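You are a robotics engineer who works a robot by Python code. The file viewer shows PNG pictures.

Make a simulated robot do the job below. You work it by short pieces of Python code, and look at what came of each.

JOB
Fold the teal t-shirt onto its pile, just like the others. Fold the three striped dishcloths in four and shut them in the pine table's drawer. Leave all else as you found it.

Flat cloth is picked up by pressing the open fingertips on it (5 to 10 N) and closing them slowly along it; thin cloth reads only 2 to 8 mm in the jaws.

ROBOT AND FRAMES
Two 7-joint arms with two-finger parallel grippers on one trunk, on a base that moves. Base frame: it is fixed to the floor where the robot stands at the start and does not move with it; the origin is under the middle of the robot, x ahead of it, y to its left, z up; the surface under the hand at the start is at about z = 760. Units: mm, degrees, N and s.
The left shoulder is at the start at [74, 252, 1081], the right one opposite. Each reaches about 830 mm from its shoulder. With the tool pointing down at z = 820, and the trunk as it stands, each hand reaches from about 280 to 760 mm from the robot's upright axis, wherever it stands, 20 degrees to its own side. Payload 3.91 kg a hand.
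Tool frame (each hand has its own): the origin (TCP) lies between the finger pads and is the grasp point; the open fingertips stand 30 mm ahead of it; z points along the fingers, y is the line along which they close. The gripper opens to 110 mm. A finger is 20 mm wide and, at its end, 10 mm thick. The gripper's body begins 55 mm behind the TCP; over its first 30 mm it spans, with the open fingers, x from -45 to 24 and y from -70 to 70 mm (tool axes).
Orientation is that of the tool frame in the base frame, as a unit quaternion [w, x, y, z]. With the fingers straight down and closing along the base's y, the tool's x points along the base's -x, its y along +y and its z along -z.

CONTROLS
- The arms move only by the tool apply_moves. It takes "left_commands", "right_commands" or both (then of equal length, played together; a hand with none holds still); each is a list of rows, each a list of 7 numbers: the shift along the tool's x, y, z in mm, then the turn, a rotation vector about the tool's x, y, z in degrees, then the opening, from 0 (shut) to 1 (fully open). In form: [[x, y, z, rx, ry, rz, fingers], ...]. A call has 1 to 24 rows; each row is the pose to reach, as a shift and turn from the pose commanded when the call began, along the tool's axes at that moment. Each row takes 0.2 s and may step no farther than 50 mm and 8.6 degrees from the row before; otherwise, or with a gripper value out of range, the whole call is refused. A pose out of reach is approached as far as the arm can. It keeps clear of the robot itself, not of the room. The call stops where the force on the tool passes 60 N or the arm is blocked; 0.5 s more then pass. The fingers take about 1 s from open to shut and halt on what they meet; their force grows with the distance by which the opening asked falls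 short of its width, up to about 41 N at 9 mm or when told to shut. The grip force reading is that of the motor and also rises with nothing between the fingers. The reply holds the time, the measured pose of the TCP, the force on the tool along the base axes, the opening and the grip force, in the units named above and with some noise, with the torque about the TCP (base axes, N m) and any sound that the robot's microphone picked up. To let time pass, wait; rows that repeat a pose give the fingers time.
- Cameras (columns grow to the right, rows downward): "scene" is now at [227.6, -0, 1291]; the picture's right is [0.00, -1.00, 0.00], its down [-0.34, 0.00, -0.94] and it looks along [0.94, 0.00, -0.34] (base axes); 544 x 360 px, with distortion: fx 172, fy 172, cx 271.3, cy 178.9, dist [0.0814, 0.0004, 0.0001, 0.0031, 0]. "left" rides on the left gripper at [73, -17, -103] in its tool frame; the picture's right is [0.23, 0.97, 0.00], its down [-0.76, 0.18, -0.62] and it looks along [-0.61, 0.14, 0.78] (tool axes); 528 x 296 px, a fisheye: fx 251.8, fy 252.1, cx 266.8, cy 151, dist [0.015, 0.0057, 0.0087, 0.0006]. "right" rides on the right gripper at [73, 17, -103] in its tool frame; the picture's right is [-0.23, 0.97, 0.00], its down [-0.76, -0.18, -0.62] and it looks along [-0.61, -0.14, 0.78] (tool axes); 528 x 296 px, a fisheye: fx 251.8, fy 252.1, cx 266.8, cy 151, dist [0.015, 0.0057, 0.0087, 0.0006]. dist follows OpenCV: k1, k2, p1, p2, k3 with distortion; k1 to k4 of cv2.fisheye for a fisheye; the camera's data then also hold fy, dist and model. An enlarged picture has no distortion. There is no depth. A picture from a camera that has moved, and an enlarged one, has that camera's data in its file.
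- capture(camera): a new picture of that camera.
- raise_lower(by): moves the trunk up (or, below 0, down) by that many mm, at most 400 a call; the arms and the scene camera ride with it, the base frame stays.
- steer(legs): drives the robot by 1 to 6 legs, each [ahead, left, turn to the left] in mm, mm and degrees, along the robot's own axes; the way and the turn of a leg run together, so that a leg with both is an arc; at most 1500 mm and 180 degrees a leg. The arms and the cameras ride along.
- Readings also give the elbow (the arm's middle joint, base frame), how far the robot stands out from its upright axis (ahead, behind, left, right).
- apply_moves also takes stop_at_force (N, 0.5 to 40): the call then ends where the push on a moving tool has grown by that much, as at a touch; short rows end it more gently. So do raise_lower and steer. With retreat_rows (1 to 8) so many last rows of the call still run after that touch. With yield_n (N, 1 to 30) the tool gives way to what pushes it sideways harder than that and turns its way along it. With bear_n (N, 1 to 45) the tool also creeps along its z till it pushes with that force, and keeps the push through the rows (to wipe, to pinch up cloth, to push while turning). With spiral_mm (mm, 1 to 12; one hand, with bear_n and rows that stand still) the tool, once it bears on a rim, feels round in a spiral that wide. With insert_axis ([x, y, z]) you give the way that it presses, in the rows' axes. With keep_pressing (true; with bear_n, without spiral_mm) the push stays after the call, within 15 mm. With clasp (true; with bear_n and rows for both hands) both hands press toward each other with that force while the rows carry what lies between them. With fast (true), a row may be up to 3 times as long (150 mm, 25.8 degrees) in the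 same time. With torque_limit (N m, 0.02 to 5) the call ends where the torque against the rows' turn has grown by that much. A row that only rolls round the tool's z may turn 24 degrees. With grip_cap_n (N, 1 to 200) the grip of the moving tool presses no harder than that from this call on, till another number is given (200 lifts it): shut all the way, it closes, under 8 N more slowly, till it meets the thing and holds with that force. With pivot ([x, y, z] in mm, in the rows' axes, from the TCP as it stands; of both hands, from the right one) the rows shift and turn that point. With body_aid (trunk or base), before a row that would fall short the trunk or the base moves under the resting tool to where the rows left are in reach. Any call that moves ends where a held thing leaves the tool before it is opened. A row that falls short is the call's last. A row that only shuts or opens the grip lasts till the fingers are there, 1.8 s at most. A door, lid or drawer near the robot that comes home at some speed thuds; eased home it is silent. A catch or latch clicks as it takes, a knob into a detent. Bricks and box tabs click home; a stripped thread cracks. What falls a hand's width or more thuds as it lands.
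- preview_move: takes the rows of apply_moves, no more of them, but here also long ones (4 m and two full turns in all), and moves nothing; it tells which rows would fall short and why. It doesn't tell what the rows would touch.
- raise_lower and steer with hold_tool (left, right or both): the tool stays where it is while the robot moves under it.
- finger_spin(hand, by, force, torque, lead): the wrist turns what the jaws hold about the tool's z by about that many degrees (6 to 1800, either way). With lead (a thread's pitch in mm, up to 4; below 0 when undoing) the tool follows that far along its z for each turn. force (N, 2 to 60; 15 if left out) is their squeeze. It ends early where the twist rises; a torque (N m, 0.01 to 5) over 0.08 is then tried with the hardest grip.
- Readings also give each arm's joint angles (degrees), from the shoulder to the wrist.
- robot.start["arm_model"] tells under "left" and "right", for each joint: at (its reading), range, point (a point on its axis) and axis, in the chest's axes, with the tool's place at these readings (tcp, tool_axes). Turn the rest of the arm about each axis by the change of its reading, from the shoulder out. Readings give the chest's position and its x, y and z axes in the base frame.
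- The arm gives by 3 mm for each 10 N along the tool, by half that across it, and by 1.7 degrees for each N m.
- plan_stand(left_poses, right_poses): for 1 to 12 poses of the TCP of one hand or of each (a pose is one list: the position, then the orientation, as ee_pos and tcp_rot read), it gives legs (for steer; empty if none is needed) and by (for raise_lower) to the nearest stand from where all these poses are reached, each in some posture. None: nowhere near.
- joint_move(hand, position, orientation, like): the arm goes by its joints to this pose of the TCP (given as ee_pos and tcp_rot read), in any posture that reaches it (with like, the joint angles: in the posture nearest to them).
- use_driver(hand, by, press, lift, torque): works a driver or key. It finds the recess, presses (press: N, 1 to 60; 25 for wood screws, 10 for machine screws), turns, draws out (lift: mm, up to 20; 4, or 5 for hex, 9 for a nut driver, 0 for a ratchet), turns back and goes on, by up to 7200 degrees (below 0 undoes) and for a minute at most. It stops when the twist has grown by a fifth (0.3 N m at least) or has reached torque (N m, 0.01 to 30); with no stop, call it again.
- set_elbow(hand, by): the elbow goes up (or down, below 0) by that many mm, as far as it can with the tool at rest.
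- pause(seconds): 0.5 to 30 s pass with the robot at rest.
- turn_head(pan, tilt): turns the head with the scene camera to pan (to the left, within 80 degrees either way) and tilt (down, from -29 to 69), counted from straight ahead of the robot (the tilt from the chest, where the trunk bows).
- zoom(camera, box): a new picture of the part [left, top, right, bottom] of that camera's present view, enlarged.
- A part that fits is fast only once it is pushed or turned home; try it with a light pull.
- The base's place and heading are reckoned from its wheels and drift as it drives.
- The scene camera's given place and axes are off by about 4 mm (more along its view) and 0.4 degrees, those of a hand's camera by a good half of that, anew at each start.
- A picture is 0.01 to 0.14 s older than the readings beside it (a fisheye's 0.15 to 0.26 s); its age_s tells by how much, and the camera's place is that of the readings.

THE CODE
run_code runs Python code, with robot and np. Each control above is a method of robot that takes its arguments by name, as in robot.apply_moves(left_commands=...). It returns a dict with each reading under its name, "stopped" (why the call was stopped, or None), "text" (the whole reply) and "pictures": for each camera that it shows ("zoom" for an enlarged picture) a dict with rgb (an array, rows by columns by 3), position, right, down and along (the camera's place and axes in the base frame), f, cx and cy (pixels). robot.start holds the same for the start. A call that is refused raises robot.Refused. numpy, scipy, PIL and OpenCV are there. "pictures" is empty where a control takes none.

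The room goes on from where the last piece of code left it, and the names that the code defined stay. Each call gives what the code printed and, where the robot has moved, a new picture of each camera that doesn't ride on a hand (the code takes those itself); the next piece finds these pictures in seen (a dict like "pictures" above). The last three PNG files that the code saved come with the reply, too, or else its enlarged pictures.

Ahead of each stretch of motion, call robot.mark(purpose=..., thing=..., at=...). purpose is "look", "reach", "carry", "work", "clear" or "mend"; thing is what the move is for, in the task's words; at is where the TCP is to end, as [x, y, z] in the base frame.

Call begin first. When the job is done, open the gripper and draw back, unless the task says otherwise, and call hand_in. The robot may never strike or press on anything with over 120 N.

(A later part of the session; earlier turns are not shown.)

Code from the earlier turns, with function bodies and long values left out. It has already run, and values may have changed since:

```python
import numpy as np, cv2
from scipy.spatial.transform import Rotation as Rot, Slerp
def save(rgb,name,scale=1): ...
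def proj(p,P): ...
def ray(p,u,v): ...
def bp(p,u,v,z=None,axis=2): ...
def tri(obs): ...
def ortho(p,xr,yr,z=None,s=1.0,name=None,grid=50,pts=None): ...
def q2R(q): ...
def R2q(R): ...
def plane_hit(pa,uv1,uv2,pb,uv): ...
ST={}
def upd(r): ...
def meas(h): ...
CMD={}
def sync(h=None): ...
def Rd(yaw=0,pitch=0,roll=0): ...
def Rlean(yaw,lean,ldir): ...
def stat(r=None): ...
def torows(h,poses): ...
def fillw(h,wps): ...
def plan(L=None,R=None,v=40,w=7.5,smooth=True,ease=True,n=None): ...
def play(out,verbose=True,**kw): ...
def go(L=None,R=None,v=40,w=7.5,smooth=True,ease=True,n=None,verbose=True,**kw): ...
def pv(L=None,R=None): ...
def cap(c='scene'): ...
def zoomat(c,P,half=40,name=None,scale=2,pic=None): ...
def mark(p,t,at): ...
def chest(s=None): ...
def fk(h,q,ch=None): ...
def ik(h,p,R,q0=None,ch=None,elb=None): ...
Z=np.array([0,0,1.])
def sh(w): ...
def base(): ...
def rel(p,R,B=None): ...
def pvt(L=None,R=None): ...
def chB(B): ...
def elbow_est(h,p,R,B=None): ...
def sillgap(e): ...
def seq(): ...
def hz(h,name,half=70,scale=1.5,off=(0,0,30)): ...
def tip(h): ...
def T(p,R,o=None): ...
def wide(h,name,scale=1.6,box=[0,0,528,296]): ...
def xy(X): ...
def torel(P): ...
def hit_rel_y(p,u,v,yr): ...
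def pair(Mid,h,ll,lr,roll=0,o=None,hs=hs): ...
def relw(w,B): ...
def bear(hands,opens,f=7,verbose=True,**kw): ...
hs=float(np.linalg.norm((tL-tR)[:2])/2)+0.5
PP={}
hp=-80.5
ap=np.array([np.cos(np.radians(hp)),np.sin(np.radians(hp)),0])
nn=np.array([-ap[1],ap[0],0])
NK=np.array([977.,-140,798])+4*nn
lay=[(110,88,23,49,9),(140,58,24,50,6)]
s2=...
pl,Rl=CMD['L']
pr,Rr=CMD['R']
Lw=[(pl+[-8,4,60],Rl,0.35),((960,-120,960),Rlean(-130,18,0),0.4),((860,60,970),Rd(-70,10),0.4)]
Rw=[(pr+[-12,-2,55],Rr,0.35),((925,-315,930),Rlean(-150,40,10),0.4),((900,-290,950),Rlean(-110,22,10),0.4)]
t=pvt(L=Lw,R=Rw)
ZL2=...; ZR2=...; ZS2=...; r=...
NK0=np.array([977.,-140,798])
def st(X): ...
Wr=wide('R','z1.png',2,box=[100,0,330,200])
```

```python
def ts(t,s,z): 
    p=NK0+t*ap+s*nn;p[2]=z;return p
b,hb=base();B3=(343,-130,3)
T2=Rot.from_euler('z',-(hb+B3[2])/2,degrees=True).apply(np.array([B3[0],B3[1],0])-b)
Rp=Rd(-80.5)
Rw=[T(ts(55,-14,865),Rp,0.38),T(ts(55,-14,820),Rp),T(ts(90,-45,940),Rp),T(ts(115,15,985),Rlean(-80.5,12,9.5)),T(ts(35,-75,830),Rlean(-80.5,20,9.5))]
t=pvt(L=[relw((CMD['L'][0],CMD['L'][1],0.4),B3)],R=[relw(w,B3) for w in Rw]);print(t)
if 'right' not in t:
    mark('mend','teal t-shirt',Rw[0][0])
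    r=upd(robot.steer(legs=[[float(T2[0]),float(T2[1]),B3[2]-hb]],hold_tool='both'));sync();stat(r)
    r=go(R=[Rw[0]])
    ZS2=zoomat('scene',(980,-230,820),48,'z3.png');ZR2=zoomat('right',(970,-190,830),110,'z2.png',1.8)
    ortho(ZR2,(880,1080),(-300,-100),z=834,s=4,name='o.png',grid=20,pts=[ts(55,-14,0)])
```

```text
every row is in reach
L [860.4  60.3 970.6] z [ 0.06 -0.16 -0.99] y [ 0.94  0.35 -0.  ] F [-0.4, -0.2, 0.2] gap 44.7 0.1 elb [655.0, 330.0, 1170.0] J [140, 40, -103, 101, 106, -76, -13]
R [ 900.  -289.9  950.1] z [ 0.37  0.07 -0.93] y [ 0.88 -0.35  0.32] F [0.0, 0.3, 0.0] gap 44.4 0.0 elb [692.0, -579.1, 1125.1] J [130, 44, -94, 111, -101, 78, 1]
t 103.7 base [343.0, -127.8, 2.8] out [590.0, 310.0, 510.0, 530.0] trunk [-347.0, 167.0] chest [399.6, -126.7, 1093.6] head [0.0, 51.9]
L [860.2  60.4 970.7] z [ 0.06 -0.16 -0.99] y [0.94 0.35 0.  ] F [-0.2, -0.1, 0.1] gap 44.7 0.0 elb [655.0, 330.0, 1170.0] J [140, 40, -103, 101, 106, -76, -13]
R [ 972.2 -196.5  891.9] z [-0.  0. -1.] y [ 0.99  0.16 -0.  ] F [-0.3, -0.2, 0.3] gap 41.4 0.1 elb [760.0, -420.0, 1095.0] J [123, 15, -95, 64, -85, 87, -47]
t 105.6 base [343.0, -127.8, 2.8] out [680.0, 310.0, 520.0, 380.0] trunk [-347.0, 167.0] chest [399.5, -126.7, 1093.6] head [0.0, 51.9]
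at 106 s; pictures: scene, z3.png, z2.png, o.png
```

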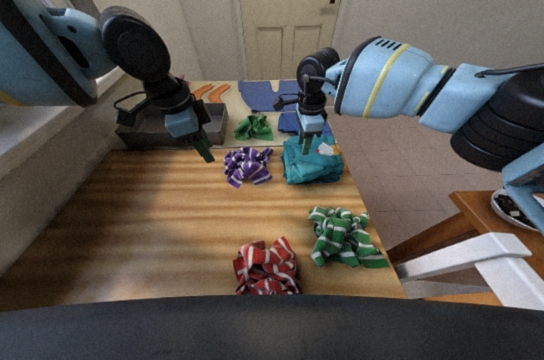

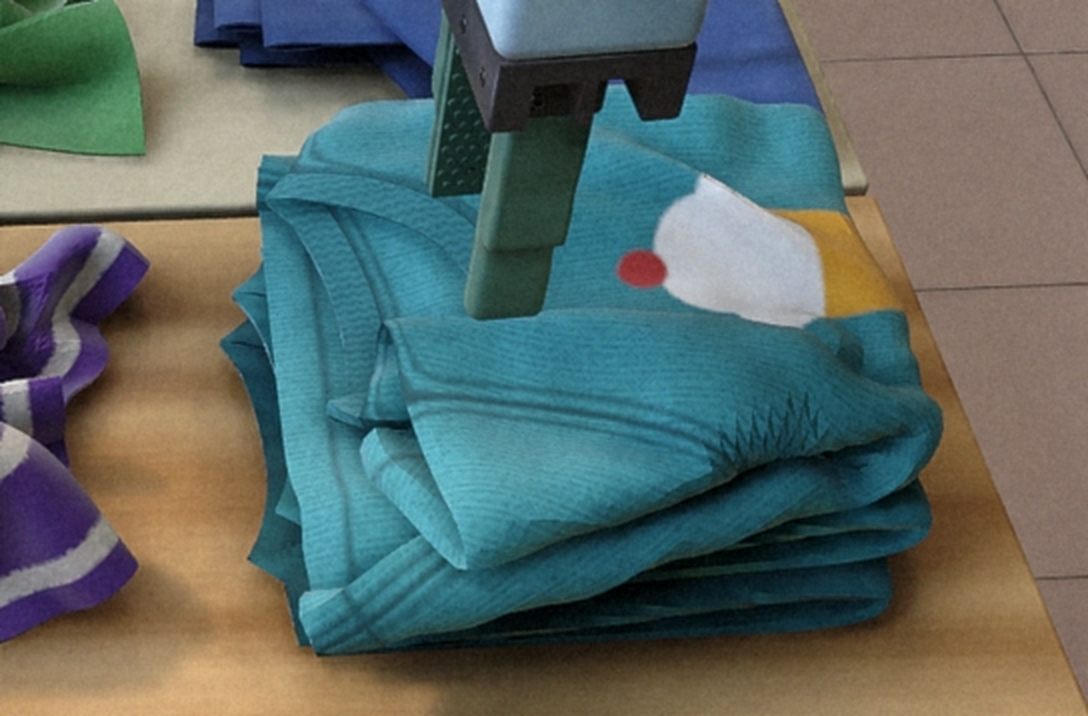

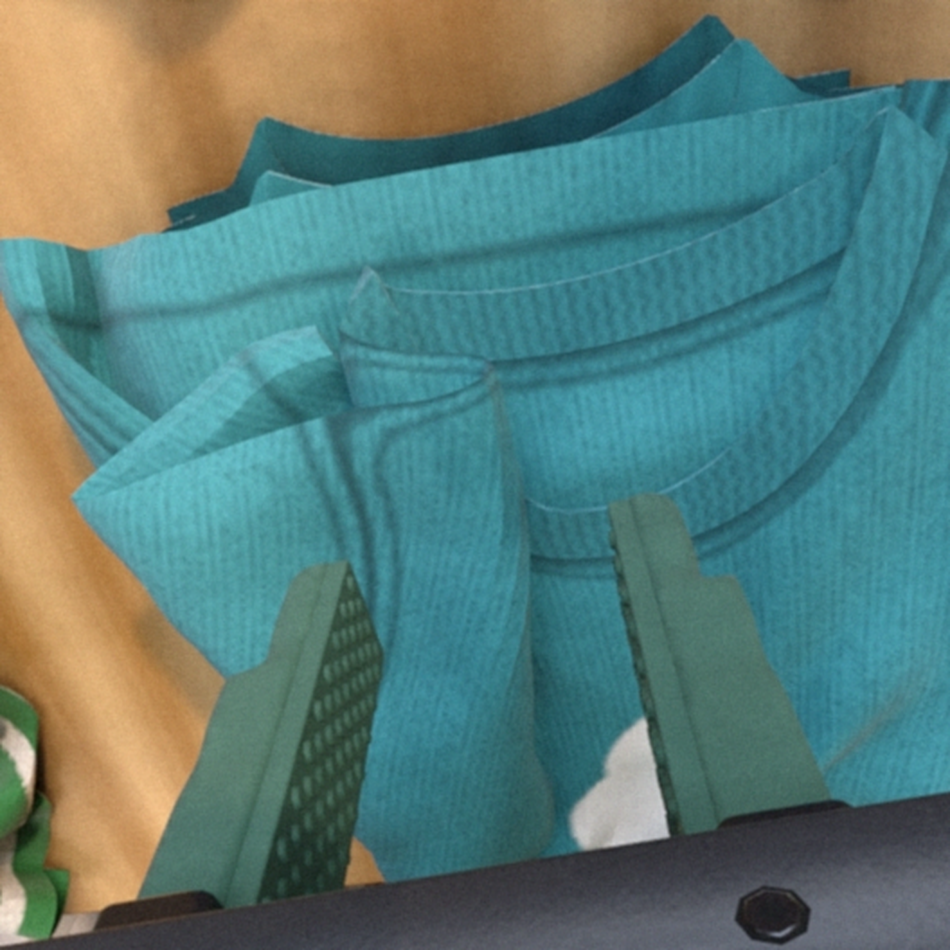

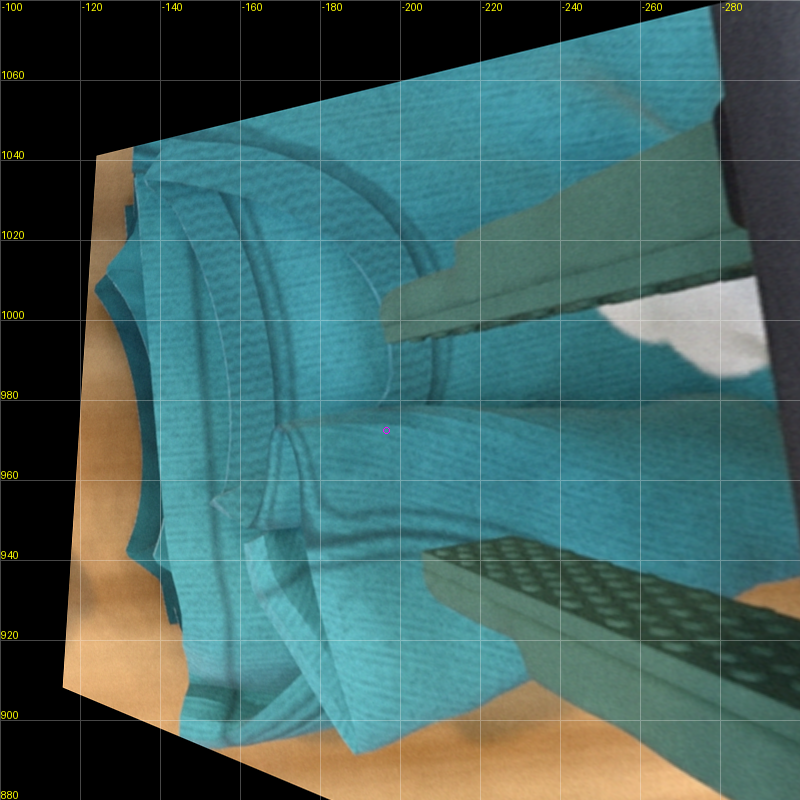

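```python
Rl=Rd(9.5,18)
Lw=[((860,-80,965),Rd(-30,14),0.3),T(ts(56,-68,875),Rl,0.25)]
Rw=[((1000,-290,930),Rlean(-110,12,9.5),0.4),((1020,-370,960),Rlean(-140,20,30),0.4)]
t=pvt(L=Lw,R=Rw);print(t)
if 'every' in t:
    mark('mend','teal t-shirt',Lw[-1][0])
    r=go(L=Lw,R=Rw)
    ZL2=zoomat('left',(930,-200,830),110,'z2.png',1.8);ZR2=zoomat('right',(1000,-220,820),100,'z1.png',1.8)
    ortho(ZL2,(860,1060),(-300,-100),z=832,s=4,name='o.png',grid=20,pts=[ts(56,-68,0)])
```

```text
every row is in reach
L [ 910.2 -207.6  900.8] z [ 0.31  0.05 -0.95] y [-0.17  0.99  0.  ] F [0.0, 0.0, 0.1] gap 27.6 0.1 elb [723.1, 52.1, 1157.2] J [136, -10, -112, 68, 95, -70, 85]
R [1020.1 -370.   960.1] z [ 0.3   0.17 -0.94] y [ 0.63 -0.77  0.06] F [-0.3, 0.6, 0.1] gap 44.4 0.0 elb [702.9, -565.9, 1113.0] J [127, 42, -90, 77, -88, 74, -1]
t 108.7 base [343.0, -127.8, 2.8] out [720.0, 310.0, 320.0, 520.0] trunk [-347.0, 167.0] chest [399.5, -126.7, 1093.4] head [0.0, 51.9]
at 109 s; pictures: scene, z2.png, z1.png, o.png
```

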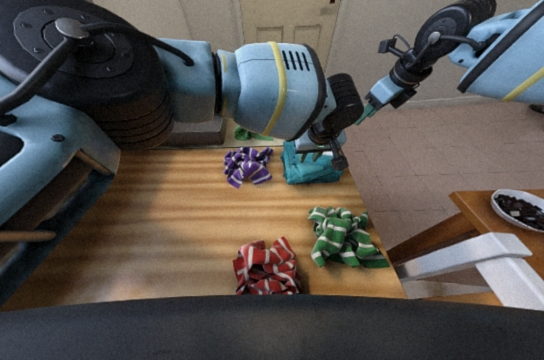

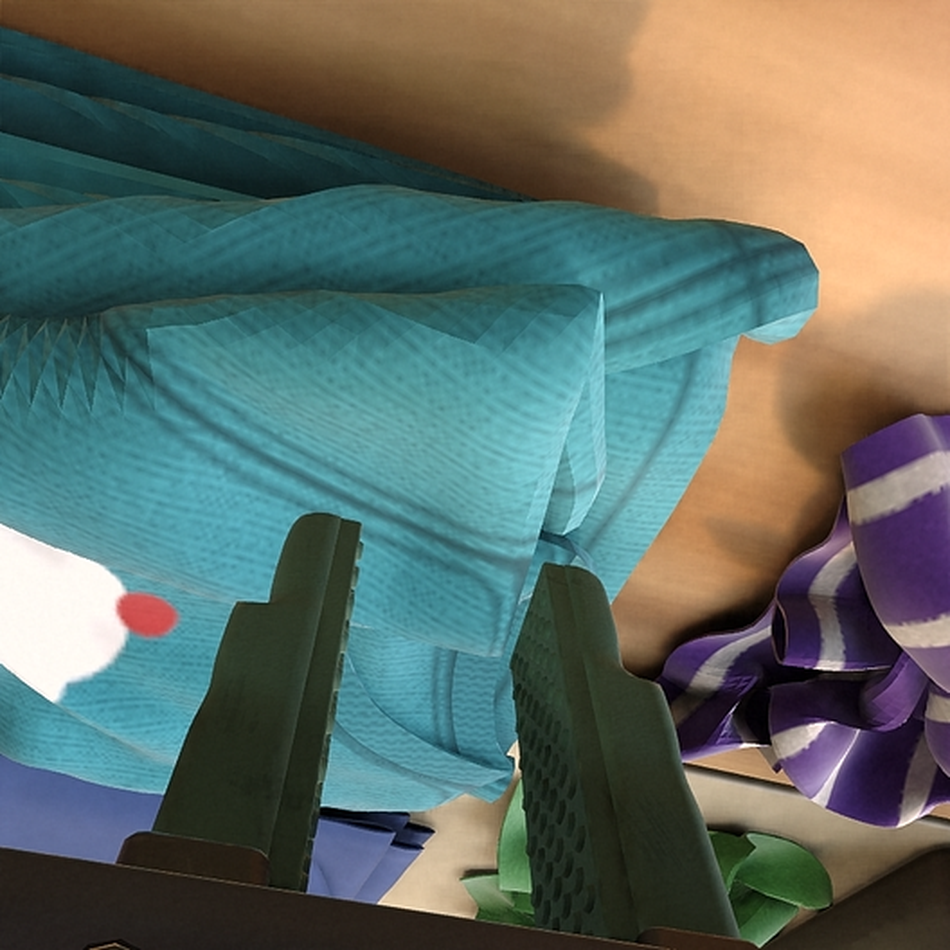

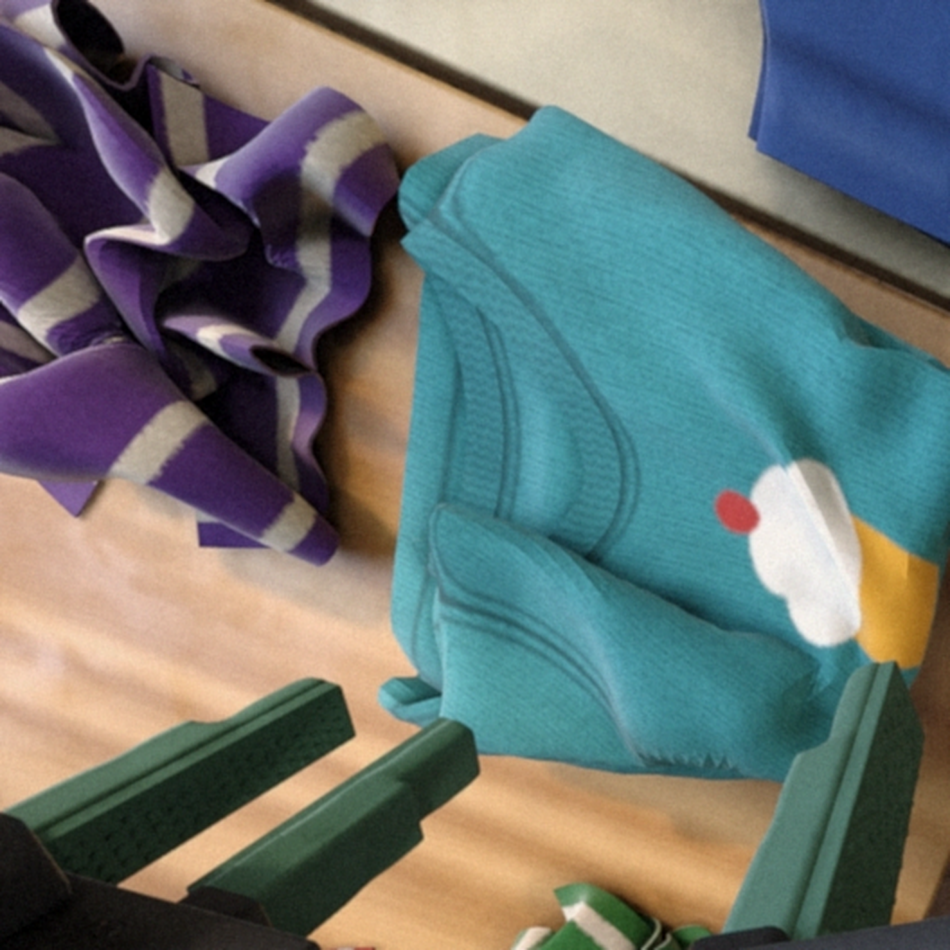

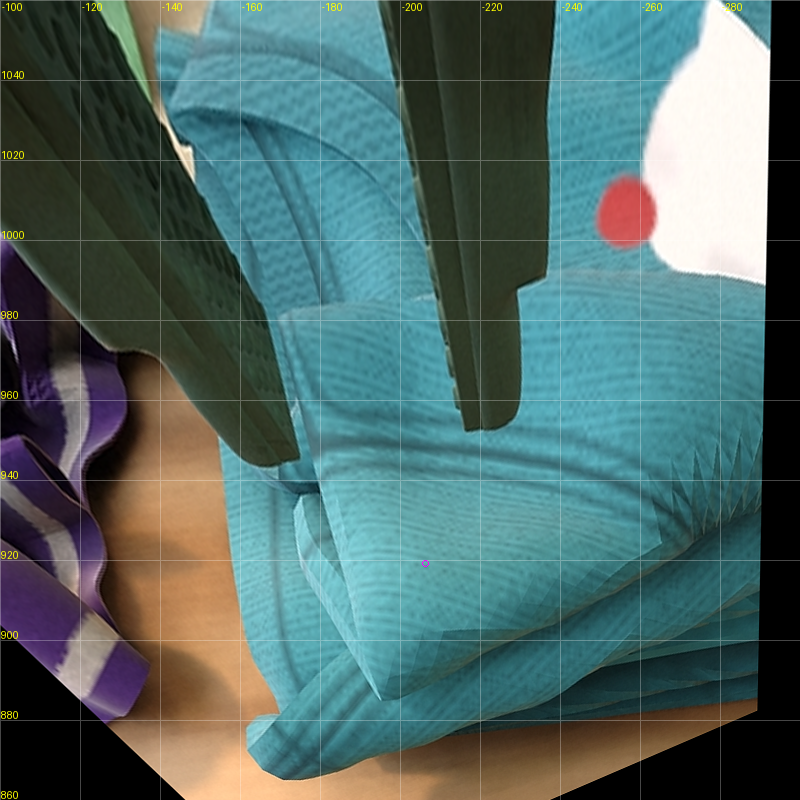

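```python
w=T([917,-205,822],Rl,0.25)
mark('mend','teal t-shirt',w[0])
r=go(L=[w],v=25,verbose=False)
r=bear('L',[0.25]*4+[0.19,0.13,0.07,0,0],4)
print(tip('L'));tL=tip('L')
r=go(L=[T(tL+[-10,0,35],Rl,0),T(tL+[-30,5,85],Rl,0)],v=22)
ZR2=zoomat('right',(960,-200,850),110,'z1.png',1.8);ZS2=zoomat('scene',(960,-220,840),50,'z3.png');hz('L','z2.png',110)
```

```text
L [ 910.1 -206.4  843.6] z [ 0.3   0.05 -0.95] y [-0.16  0.99 -0.  ] F [-0.5, -0.3, 3.2] gap 3.6 30.8 elb [728.0, 47.9, 1125.0] J [131, -11, -115, 67, 91, -66, 86]
R [1020.1 -370.2  960.1] z [ 0.3   0.17 -0.94] y [ 0.63 -0.77  0.06] F [-0.3, 0.1, -0.2] gap 44.4 0.0 elb [703.0, -566.1, 1112.0] J [127, 42, -90, 76, -88, 74, -2]
t 113.3 base [343.0, -127.8, 2.8] out [720.0, 310.0, 320.0, 520.0] trunk [-347.0, 167.0] chest [399.6, -126.8, 1092.7] head [0.0, 51.9]
[ 918.23615698 -205.13399308  817.88618706]
L [ 879.2 -201.3  927.6] z [ 0.31  0.05 -0.95] y [-0.16  0.99  0.  ] F [0.2, 0.3, 0.0] gap 3.6 31.0 elb [719.1, 70.0, 1184.0] J [140, -7, -110, 77, 95, -72, 90]
R [1020.2 -370.1  959.9] z [ 0.3   0.17 -0.94] y [ 0.63 -0.77  0.06] F [-0.1, 0.4, -0.1] gap 44.4 0.0 elb [702.9, -566.0, 1113.1] J [127, 42, -90, 76, -88, 74, -2]
t 115.1 base [343.0, -127.8, 2.8] out [720.0, 310.0, 310.0, 520.0] trunk [-347.0, 167.0] chest [399.7, -126.5, 1093.5] head [0.0, 51.9]
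at 116 s; pictures: scene, z1.png, z3.png, z2.png
```

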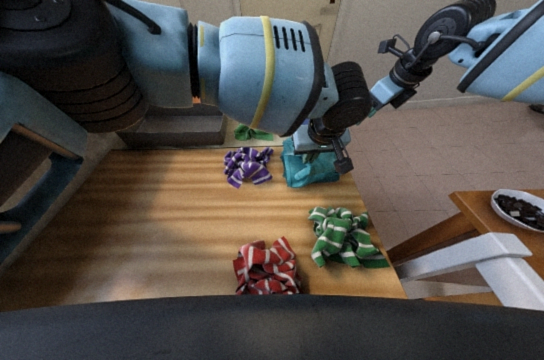

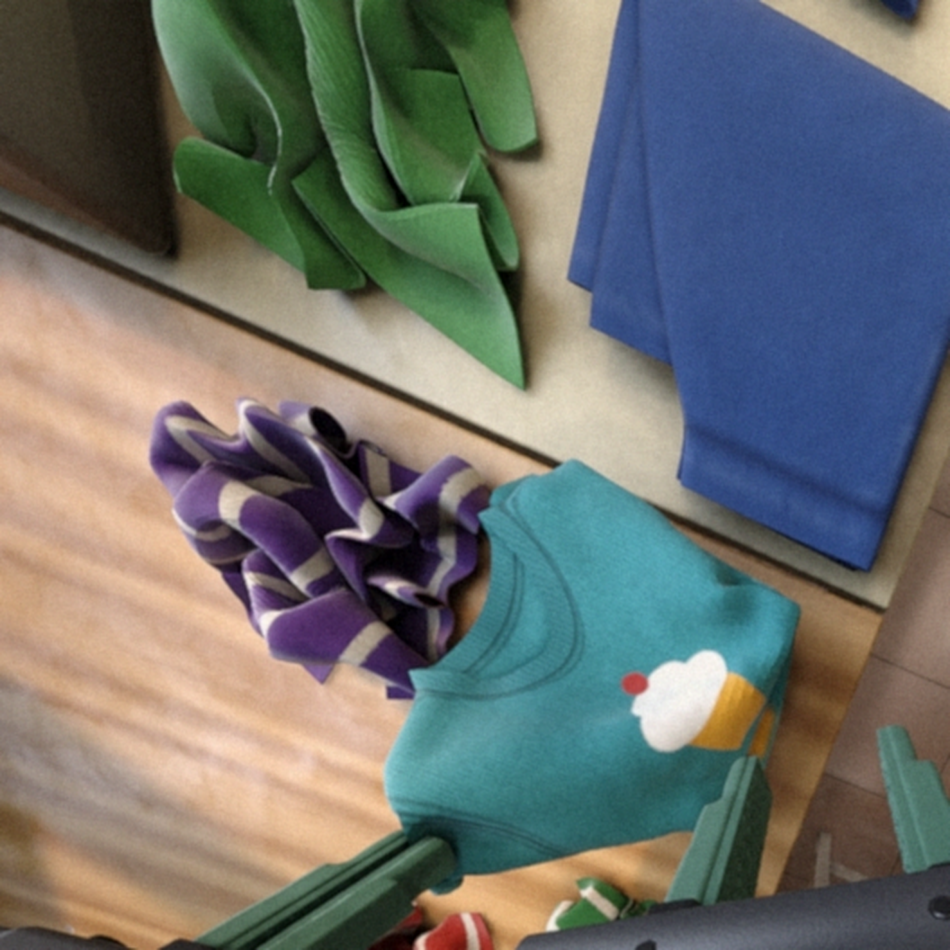

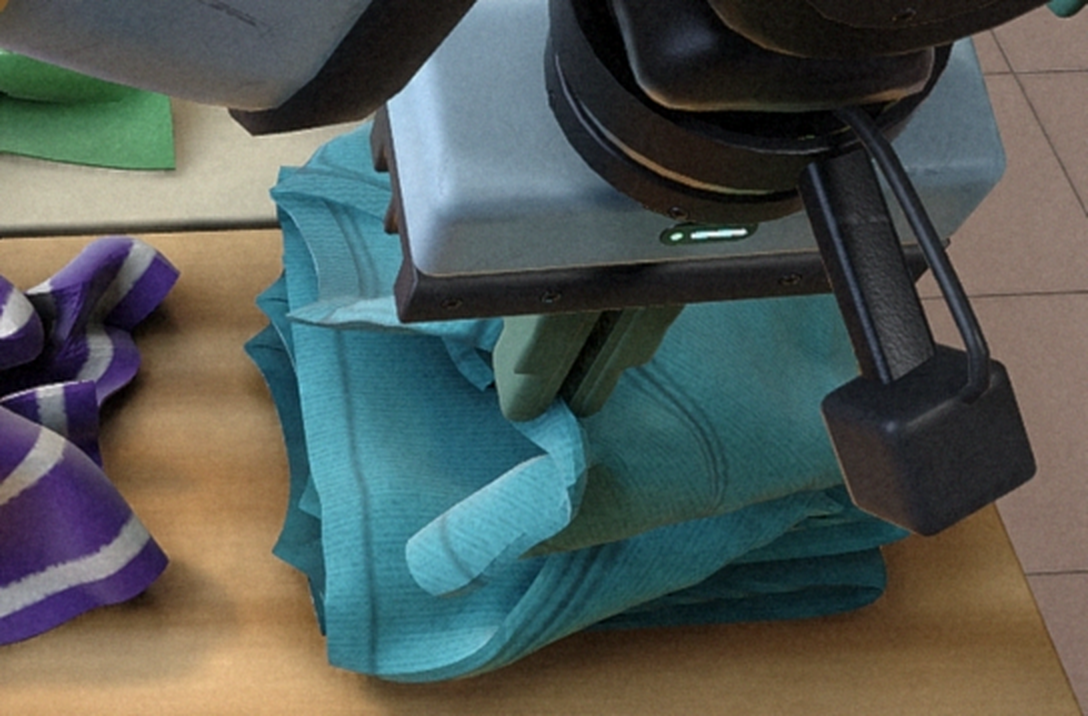

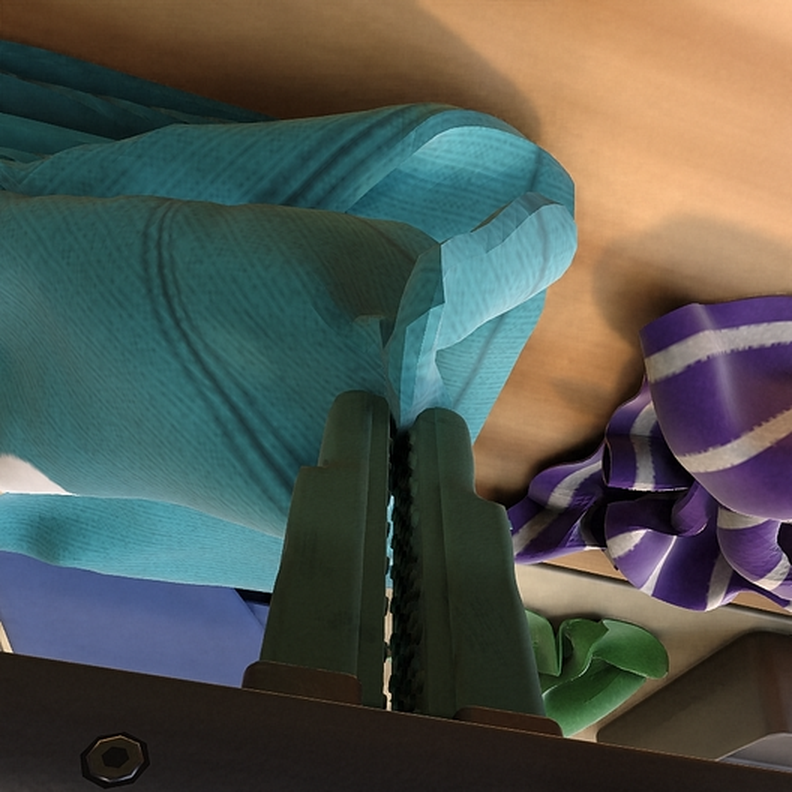

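```python
Rl2=Rd(9.5,35)
Lw=[T([890,-190,1000],Rd(9.5,25),0),T([900,-160,1150],Rl2,0)]
Rw=[((1000,-400,970),Rlean(-140,25,50),0.5),((960,-420,980),Rlean(-140,35,70),0.6)]
t=pvt(L=Lw,R=Rw);print(t)
if 'every' in t:
    mark('mend','teal t-shirt',Lw[-1][0])
    r=go(L=Lw,R=Rw,v=28)
    ZR2=zoomat('right',(930,-190,930),140,'z1.png',1.8);ZS2=zoomat('scene',(930,-190,930),90,'z3.png');W1=wide('L','z2.png')
```

```text
every row is in reach
L [ 883.5 -163.  1171. ] z [ 0.57  0.1  -0.81] y [-0.16  0.99  0.  ] F [-0.2, 0.6, -0.6] gap 3.6 30.3 elb [678.0, 107.0, 1276.1] J [156, 0, -91, 77, 89, -92, 82]
R [ 959.9 -420.6  980.4] z [ 0.2   0.54 -0.82] y [ 0.67 -0.68 -0.29] F [-0.7, 0.0, -0.8] gap 66.3 0.1 elb [640.0, -636.1, 1088.9] J [121, 58, -81, 83, -67, 73, -14]
t 118.5 base [343.0, -127.8, 2.8] out [670.0, 310.0, 310.0, 590.0] trunk [-347.0, 167.0] chest [399.6, -126.7, 1094.4] head [0.0, 51.9]
at 120 s; pictures: scene, z1.png, z3.png, z2.png
```

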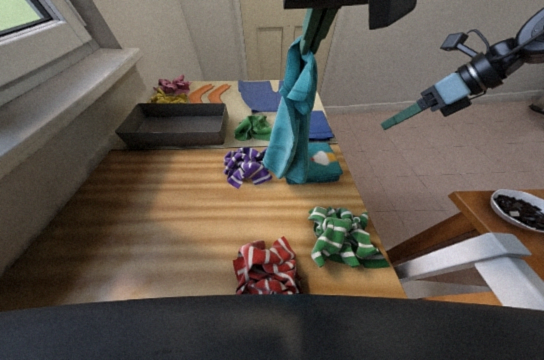

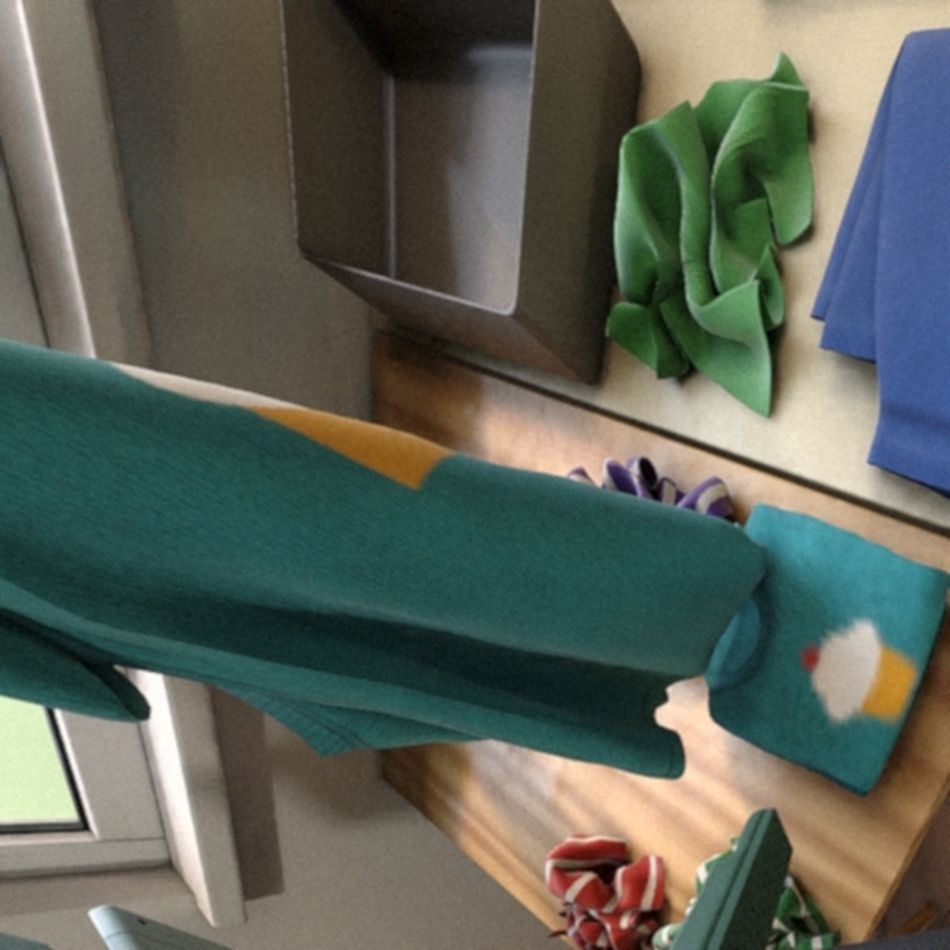

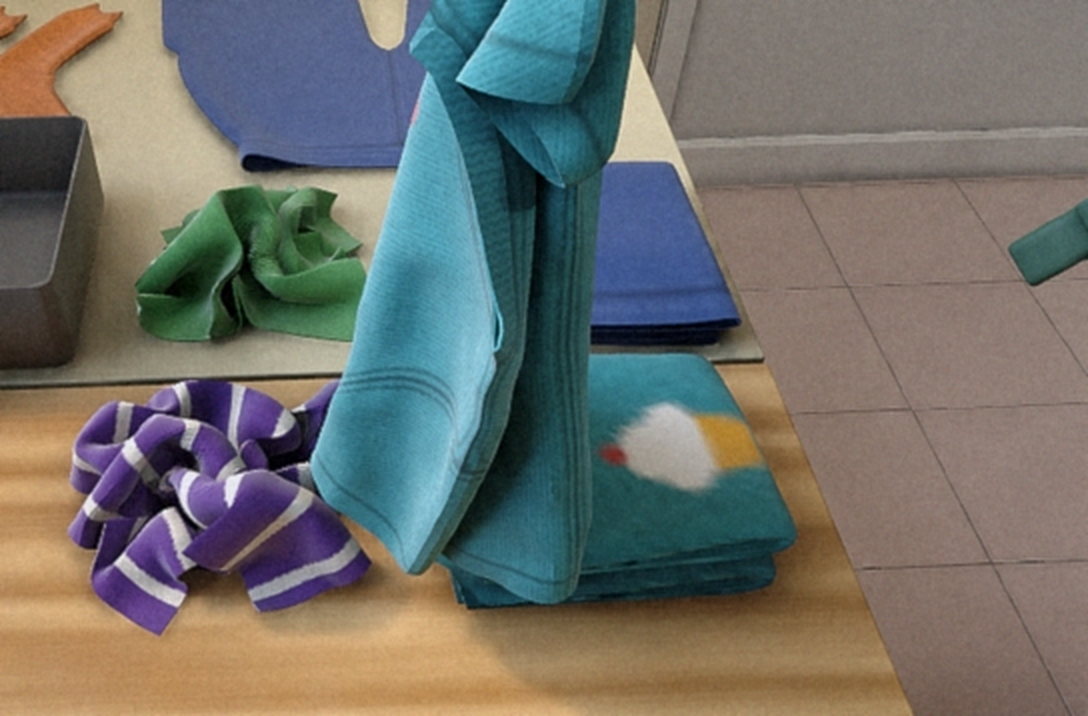

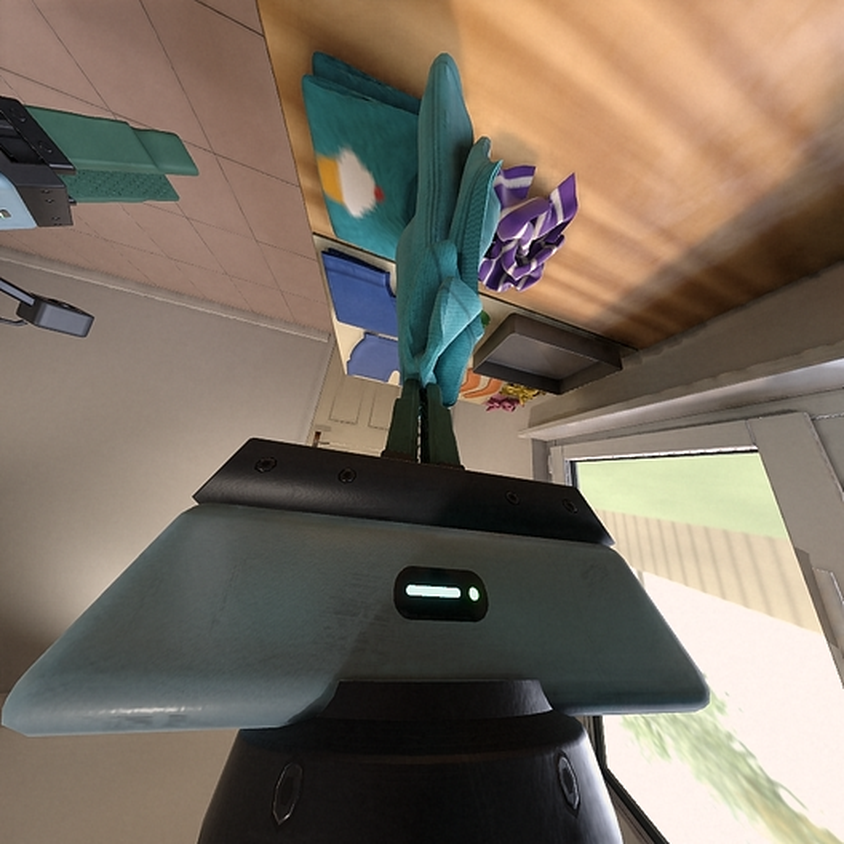

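```python
Lw=[T([895,-130,1200],Rlean(20,42,5),0),T([880,-40,1240],Rlean(35,52,0),0)]
Rw=[((880,-380,1010),Rlean(-145,45,55),0.5),((800,-230,1010),Rlean(-145,60,35),0.45)]
t=pvt(L=Lw,R=Rw);print(t,[elbow_est('R',*w[:2])[0].round() for w in Rw])
if 'every' in t:
    mark('mend','teal t-shirt',Lw[-1][0])
    r=go(L=Lw,R=Rw,v=30,w=6)
    b,hb=base();B4=(262,-30,3.5)
    T2=Rot.from_euler('z',-(hb+B4[2])/2,degrees=True).apply(np.array([B4[0],B4[1],0])-b)
    r=upd(robot.steer(legs=[[float(T2[0]),float(T2[1]),B4[2]-hb]]));sync();stat(r)
    tl=tip('L');print(tl)
    ZR2=zoomat('right',tl-[20,0,290],120,'z1.png',1.8);ZS2=zoomat('scene',tl-[0,0,260],90,'z3.png');ZL2=zoomat('left',tl-[20,0,290],100,'z2.png',1.8)
```

```text
left: row 2 (row 2: the arm would meet the robot's body; short by 31.0 mm and 6.0 degrees | right: row 2 (row 2: joint 4 at its end (1 is at the shoulder); short by 19.0 mm and 3.0 degrees [array([ 564., -681., 1118.]), array([ 646., -631., 1098.])]
at 120 s; pictures: scene
```

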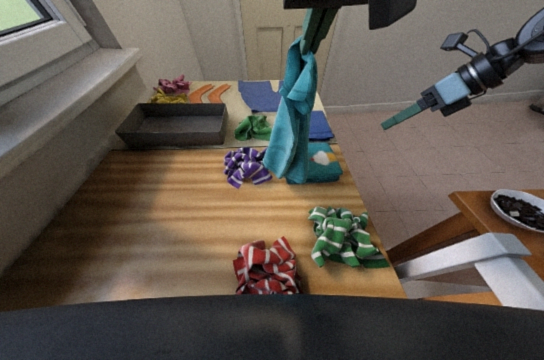

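```python
Lw=[T([910,-130,1200],Rlean(18,40,0),0),T([925,-30,1232],Rlean(30,48,-10),0)]
Rw=[((910,-370,1000),Rlean(-145,42,55),0.5),((850,-220,1000),Rlean(-145,55,35),0.45)]
t=pvt(L=Lw,R=Rw);print(t,[elbow_est('R',*w[:2])[0].round() for w in Rw])
if 'every' in t:
    mark('mend','teal t-shirt',Lw[-1][0])
    r=go(L=Lw,R=Rw,v=30,w=6)
    b,hb=base();B4=(262,-30,3.5)
    T2=Rot.from_euler('z',-(hb+B4[2])/2,degrees=True).apply(np.array([B4[0],B4[1],0])-b)
    r=upd(robot.steer(legs=[[float(T2[0]),float(T2[1]),B4[2]-hb]]));sync();stat(r)
    tl=tip('L');print(tl)
    ZR2=zoomat('right',tl-[20,0,290],120,'z1.png',1.8);ZS2=zoomat('scene',tl-[0,0,260],90,'z3.png');ZL2=zoomat('left',tl-[20,0,290],100,'z2.png',1.8)
```

```text
every row is in reach [array([ 597., -664., 1115.]), array([ 667., -611., 1099.])]
L [ 904.   -27.  1249.6] z [ 0.73 -0.13 -0.67] y [-0.29  0.83 -0.48] F [-0.4, 1.0, -0.5] gap 3.6 31.1 elb [663.1, 259.7, 1248.8] J [152, 26, -78, 93, 79, -86, 96]
R [ 849.9 -219.2 1000.7] z [ 0.67  0.47 -0.57] y [ 0.57 -0.82 -0.  ] F [-0.3, 0.7, -0.2] gap 50.4 0.0 elb [666.7, -610.9, 1086.1] J [121, 52, -84, 134, -131, 61, 61]
t 122.5 base [343.0, -127.8, 2.8] out [600.0, 310.0, 440.0, 560.0] trunk [-347.0, 167.0] chest [399.8, -126.7, 1092.8] head [0.0, 51.9]
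L [ 821.4   78.  1249.2] z [ 0.74 -0.12 -0.67] y [-0.3   0.83 -0.48] F [0.0, 0.7, -0.2] gap 3.6 30.6 elb [576.8, 361.0, 1248.9] J [152, 26, -78, 94, 79, -86, 96]
R [ 770.6 -114.9 1000.9] z [ 0.66  0.48 -0.57] y [ 0.59 -0.81 -0.  ] F [0.0, 0.4, -0.3] gap 50.4 0.0 elb [593.0, -510.1, 1086.0] J [121, 52, -84, 134, -131, 60, 60]
t 124.6 base [262.9, -29.5, 3.7] out [600.0, 310.0, 440.0, 560.0] trunk [-346.0, 168.0] chest [319.2, -28.1, 1092.9] head [0.0, 51.9]
[ 841.29488474   74.74038612 1231.2398085 ]
at 128 s; pictures: scene, z1.png, z3.png, z2.png
```

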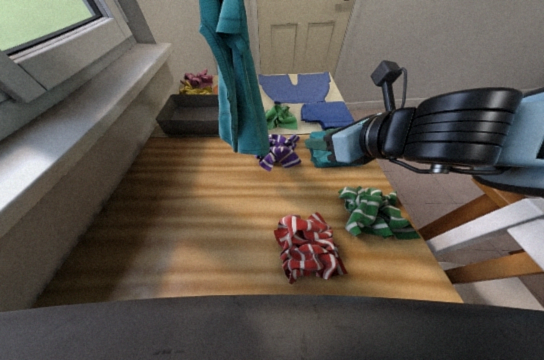

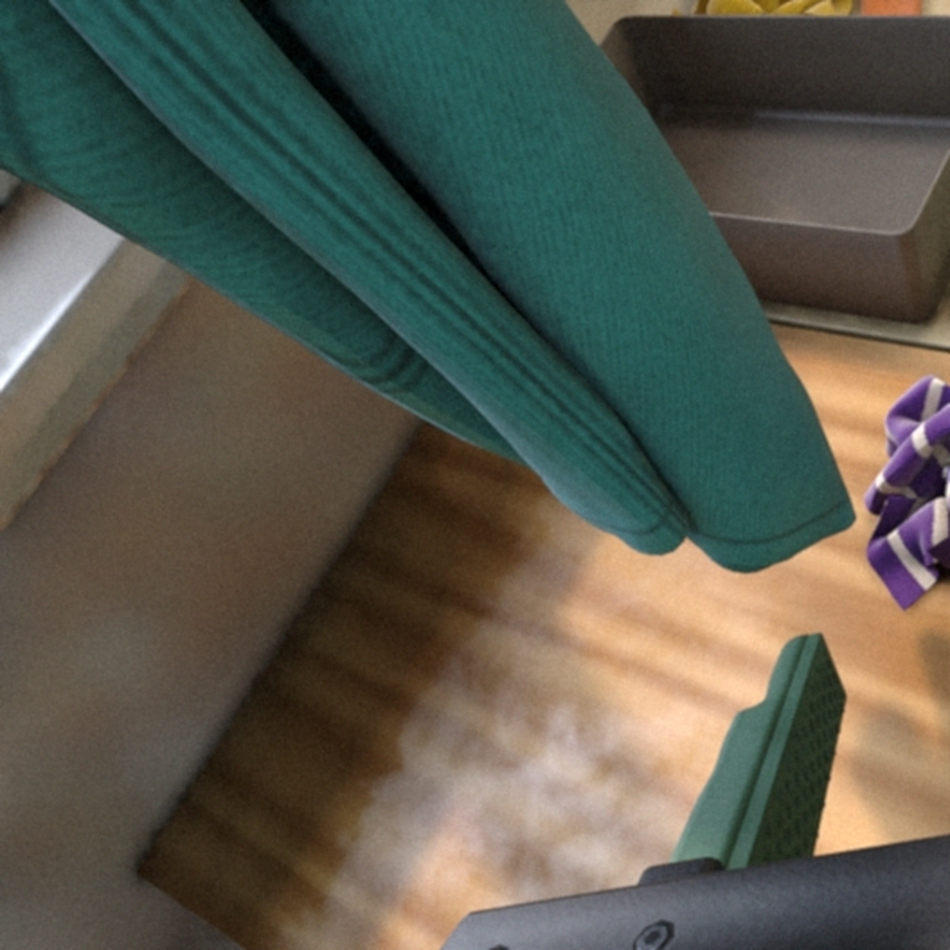

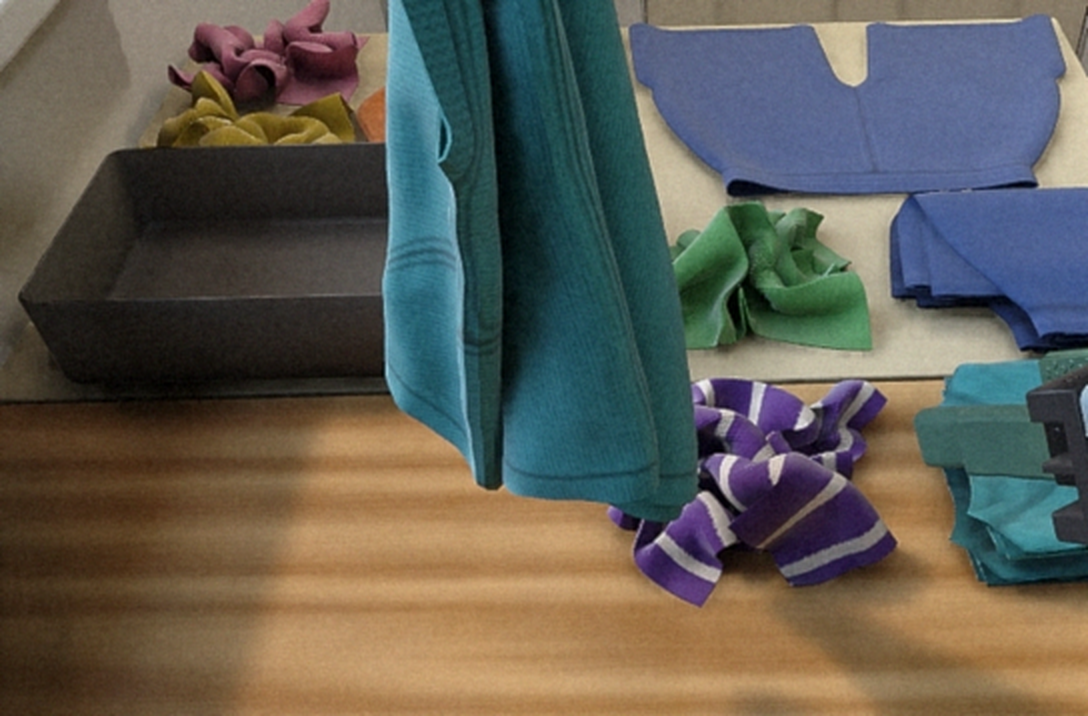

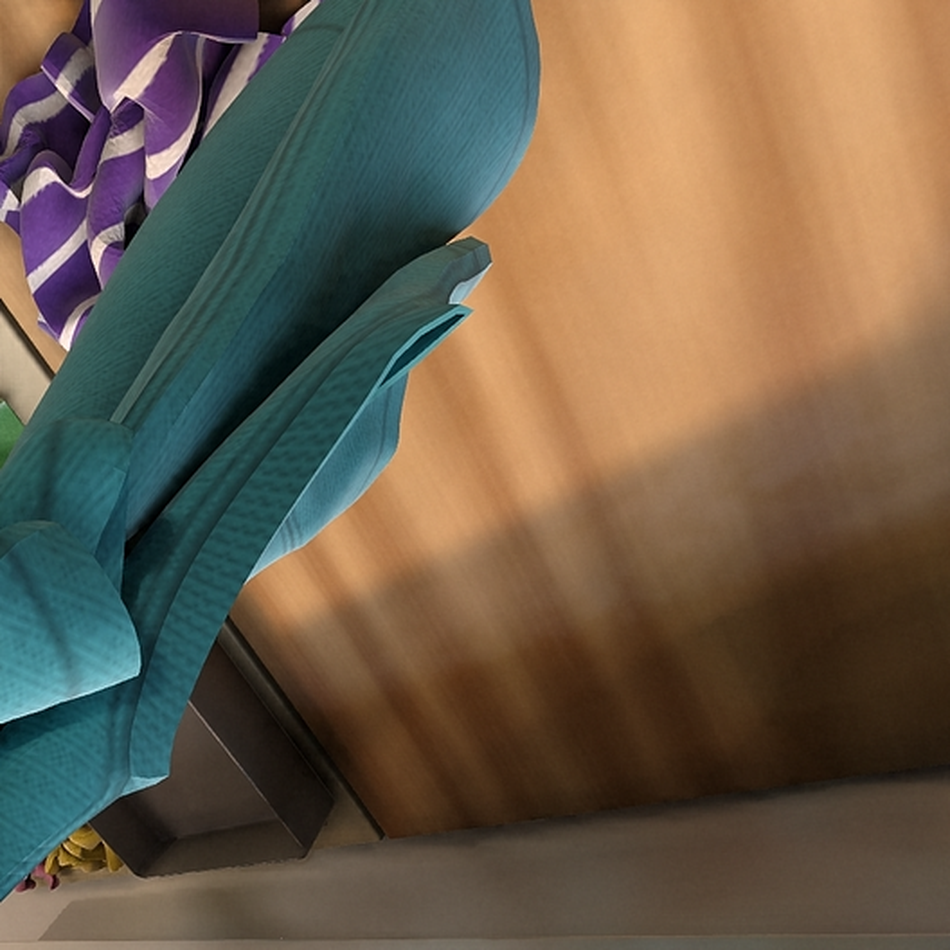

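```python
for k,obs in dict(neck=[(ZS2,440/2,162/2),(ZL2,470/1.8,312/1.8)],neck3=[(ZS2,440/2,162/2),(ZR2,0,168/1.8)],cuff=[(ZS2,488/2,488/2),(ZL2,483/1.8,250/1.8)],seam=[(ZS2,467/2,340/2),(ZR2,385/1.8,392/1.8)],
   hem=[(ZS2,645/2,503/2),(ZR2,665/1.8,552/1.8)],cuff2=[(ZS2,390/2,395/2),(ZL2,395/1.8,455/1.8)]).items():
    X,e=tri(obs);PP[k]=X;print(k,X.round(),e)
print(plane_hit(ZR2,(130/1.8,243/1.8),(500/1.8,455/1.8),ZS2,(467/2,340/2)).round(),plane_hit(ZR2,(130/1.8,243/1.8),(500/1.8,455/1.8),ZS2,(472/2,420/2)).round())
print('hem left',plane_hit(ZL2,(490/1.8,205/1.8),(490/1.8,300/1.8),ZS2,(508/2,488/2)).round(),ZS2['position'],ZL2['position'],ZR2['position'])
```

```text
neck [ 772.   81. 1087.] [2.4, 2.4]
neck3 [ 779.   80. 1078.] [5.0, 5.0]
cuff [824. 107. 907.] [2.9, 2.9]
seam [ 790.   87. 1009.] [2.6, 2.6]
hem [794.  29. 938.] [5.1, 5.1]
cuff2 [854. 150. 935.] [0.6, 0.6]
[ 789.   87. 1013.] [798.  95. 969.]
hem left [815.  91. 917.] [ 471.3  -19.3 1244. ] [ 706.6   36.5 1284.2] [ 747.4 -153.9 1120. ]
at 128 s; pictures: none, as the robot has not moved
```

```python
Rg=Rlean(-142,70,38);zg=Rg.apply([0,0,1]);E=np.array([793,89,997.])
Rw=[((735,-20,1020),Rlean(-143,63,37),0.4),T(E-35*zg,Rg,0.33)]
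t=pvt(R=Rw+[T(E+20*zg,Rg)]);print(t,[elbow_est('R',*w[:2])[0].round() for w in Rw])
if 'every' in t:
    mark('mend','teal t-shirt',Rw[-1][0]+55*zg)
    r=go(R=Rw,v=30)
    ZR2=zoomat('right',E,110,'z1.png',1.8);ZS2=zoomat('scene',E,60,'z3.png');ZL2=zoomat('left',E,70,'z2.png',1.8)
```

```text
every row is in reach [array([ 651., -424., 1097.]), array([ 676., -356., 1083.])]
L [ 821.5   77.2 1249.4] z [ 0.74 -0.12 -0.67] y [-0.3   0.83 -0.48] F [0.0, 0.9, -0.3] gap 3.6 30.4 elb [576.8, 361.0, 1248.9] J [152, 26, -78, 94, 79, -86, 96]
R [ 747.4   53.  1018.2] z [ 0.74  0.58 -0.34] y [ 0.61 -0.79  0.  ] F [-0.4, 0.1, 0.1] gap 36.3 0.1 elb [676.1, -357.1, 1063.0] J [117, 22, -86, 127, -159, 73, 79]
t 130.7 base [262.8, -29.3, 3.7] out [600.0, 310.0, 440.0, 410.0] trunk [-346.0, 168.0] chest [319.4, -28.3, 1092.8] head [0.0, 51.9]
at 131 s; pictures: scene, z1.png, z3.png, z2.png
```

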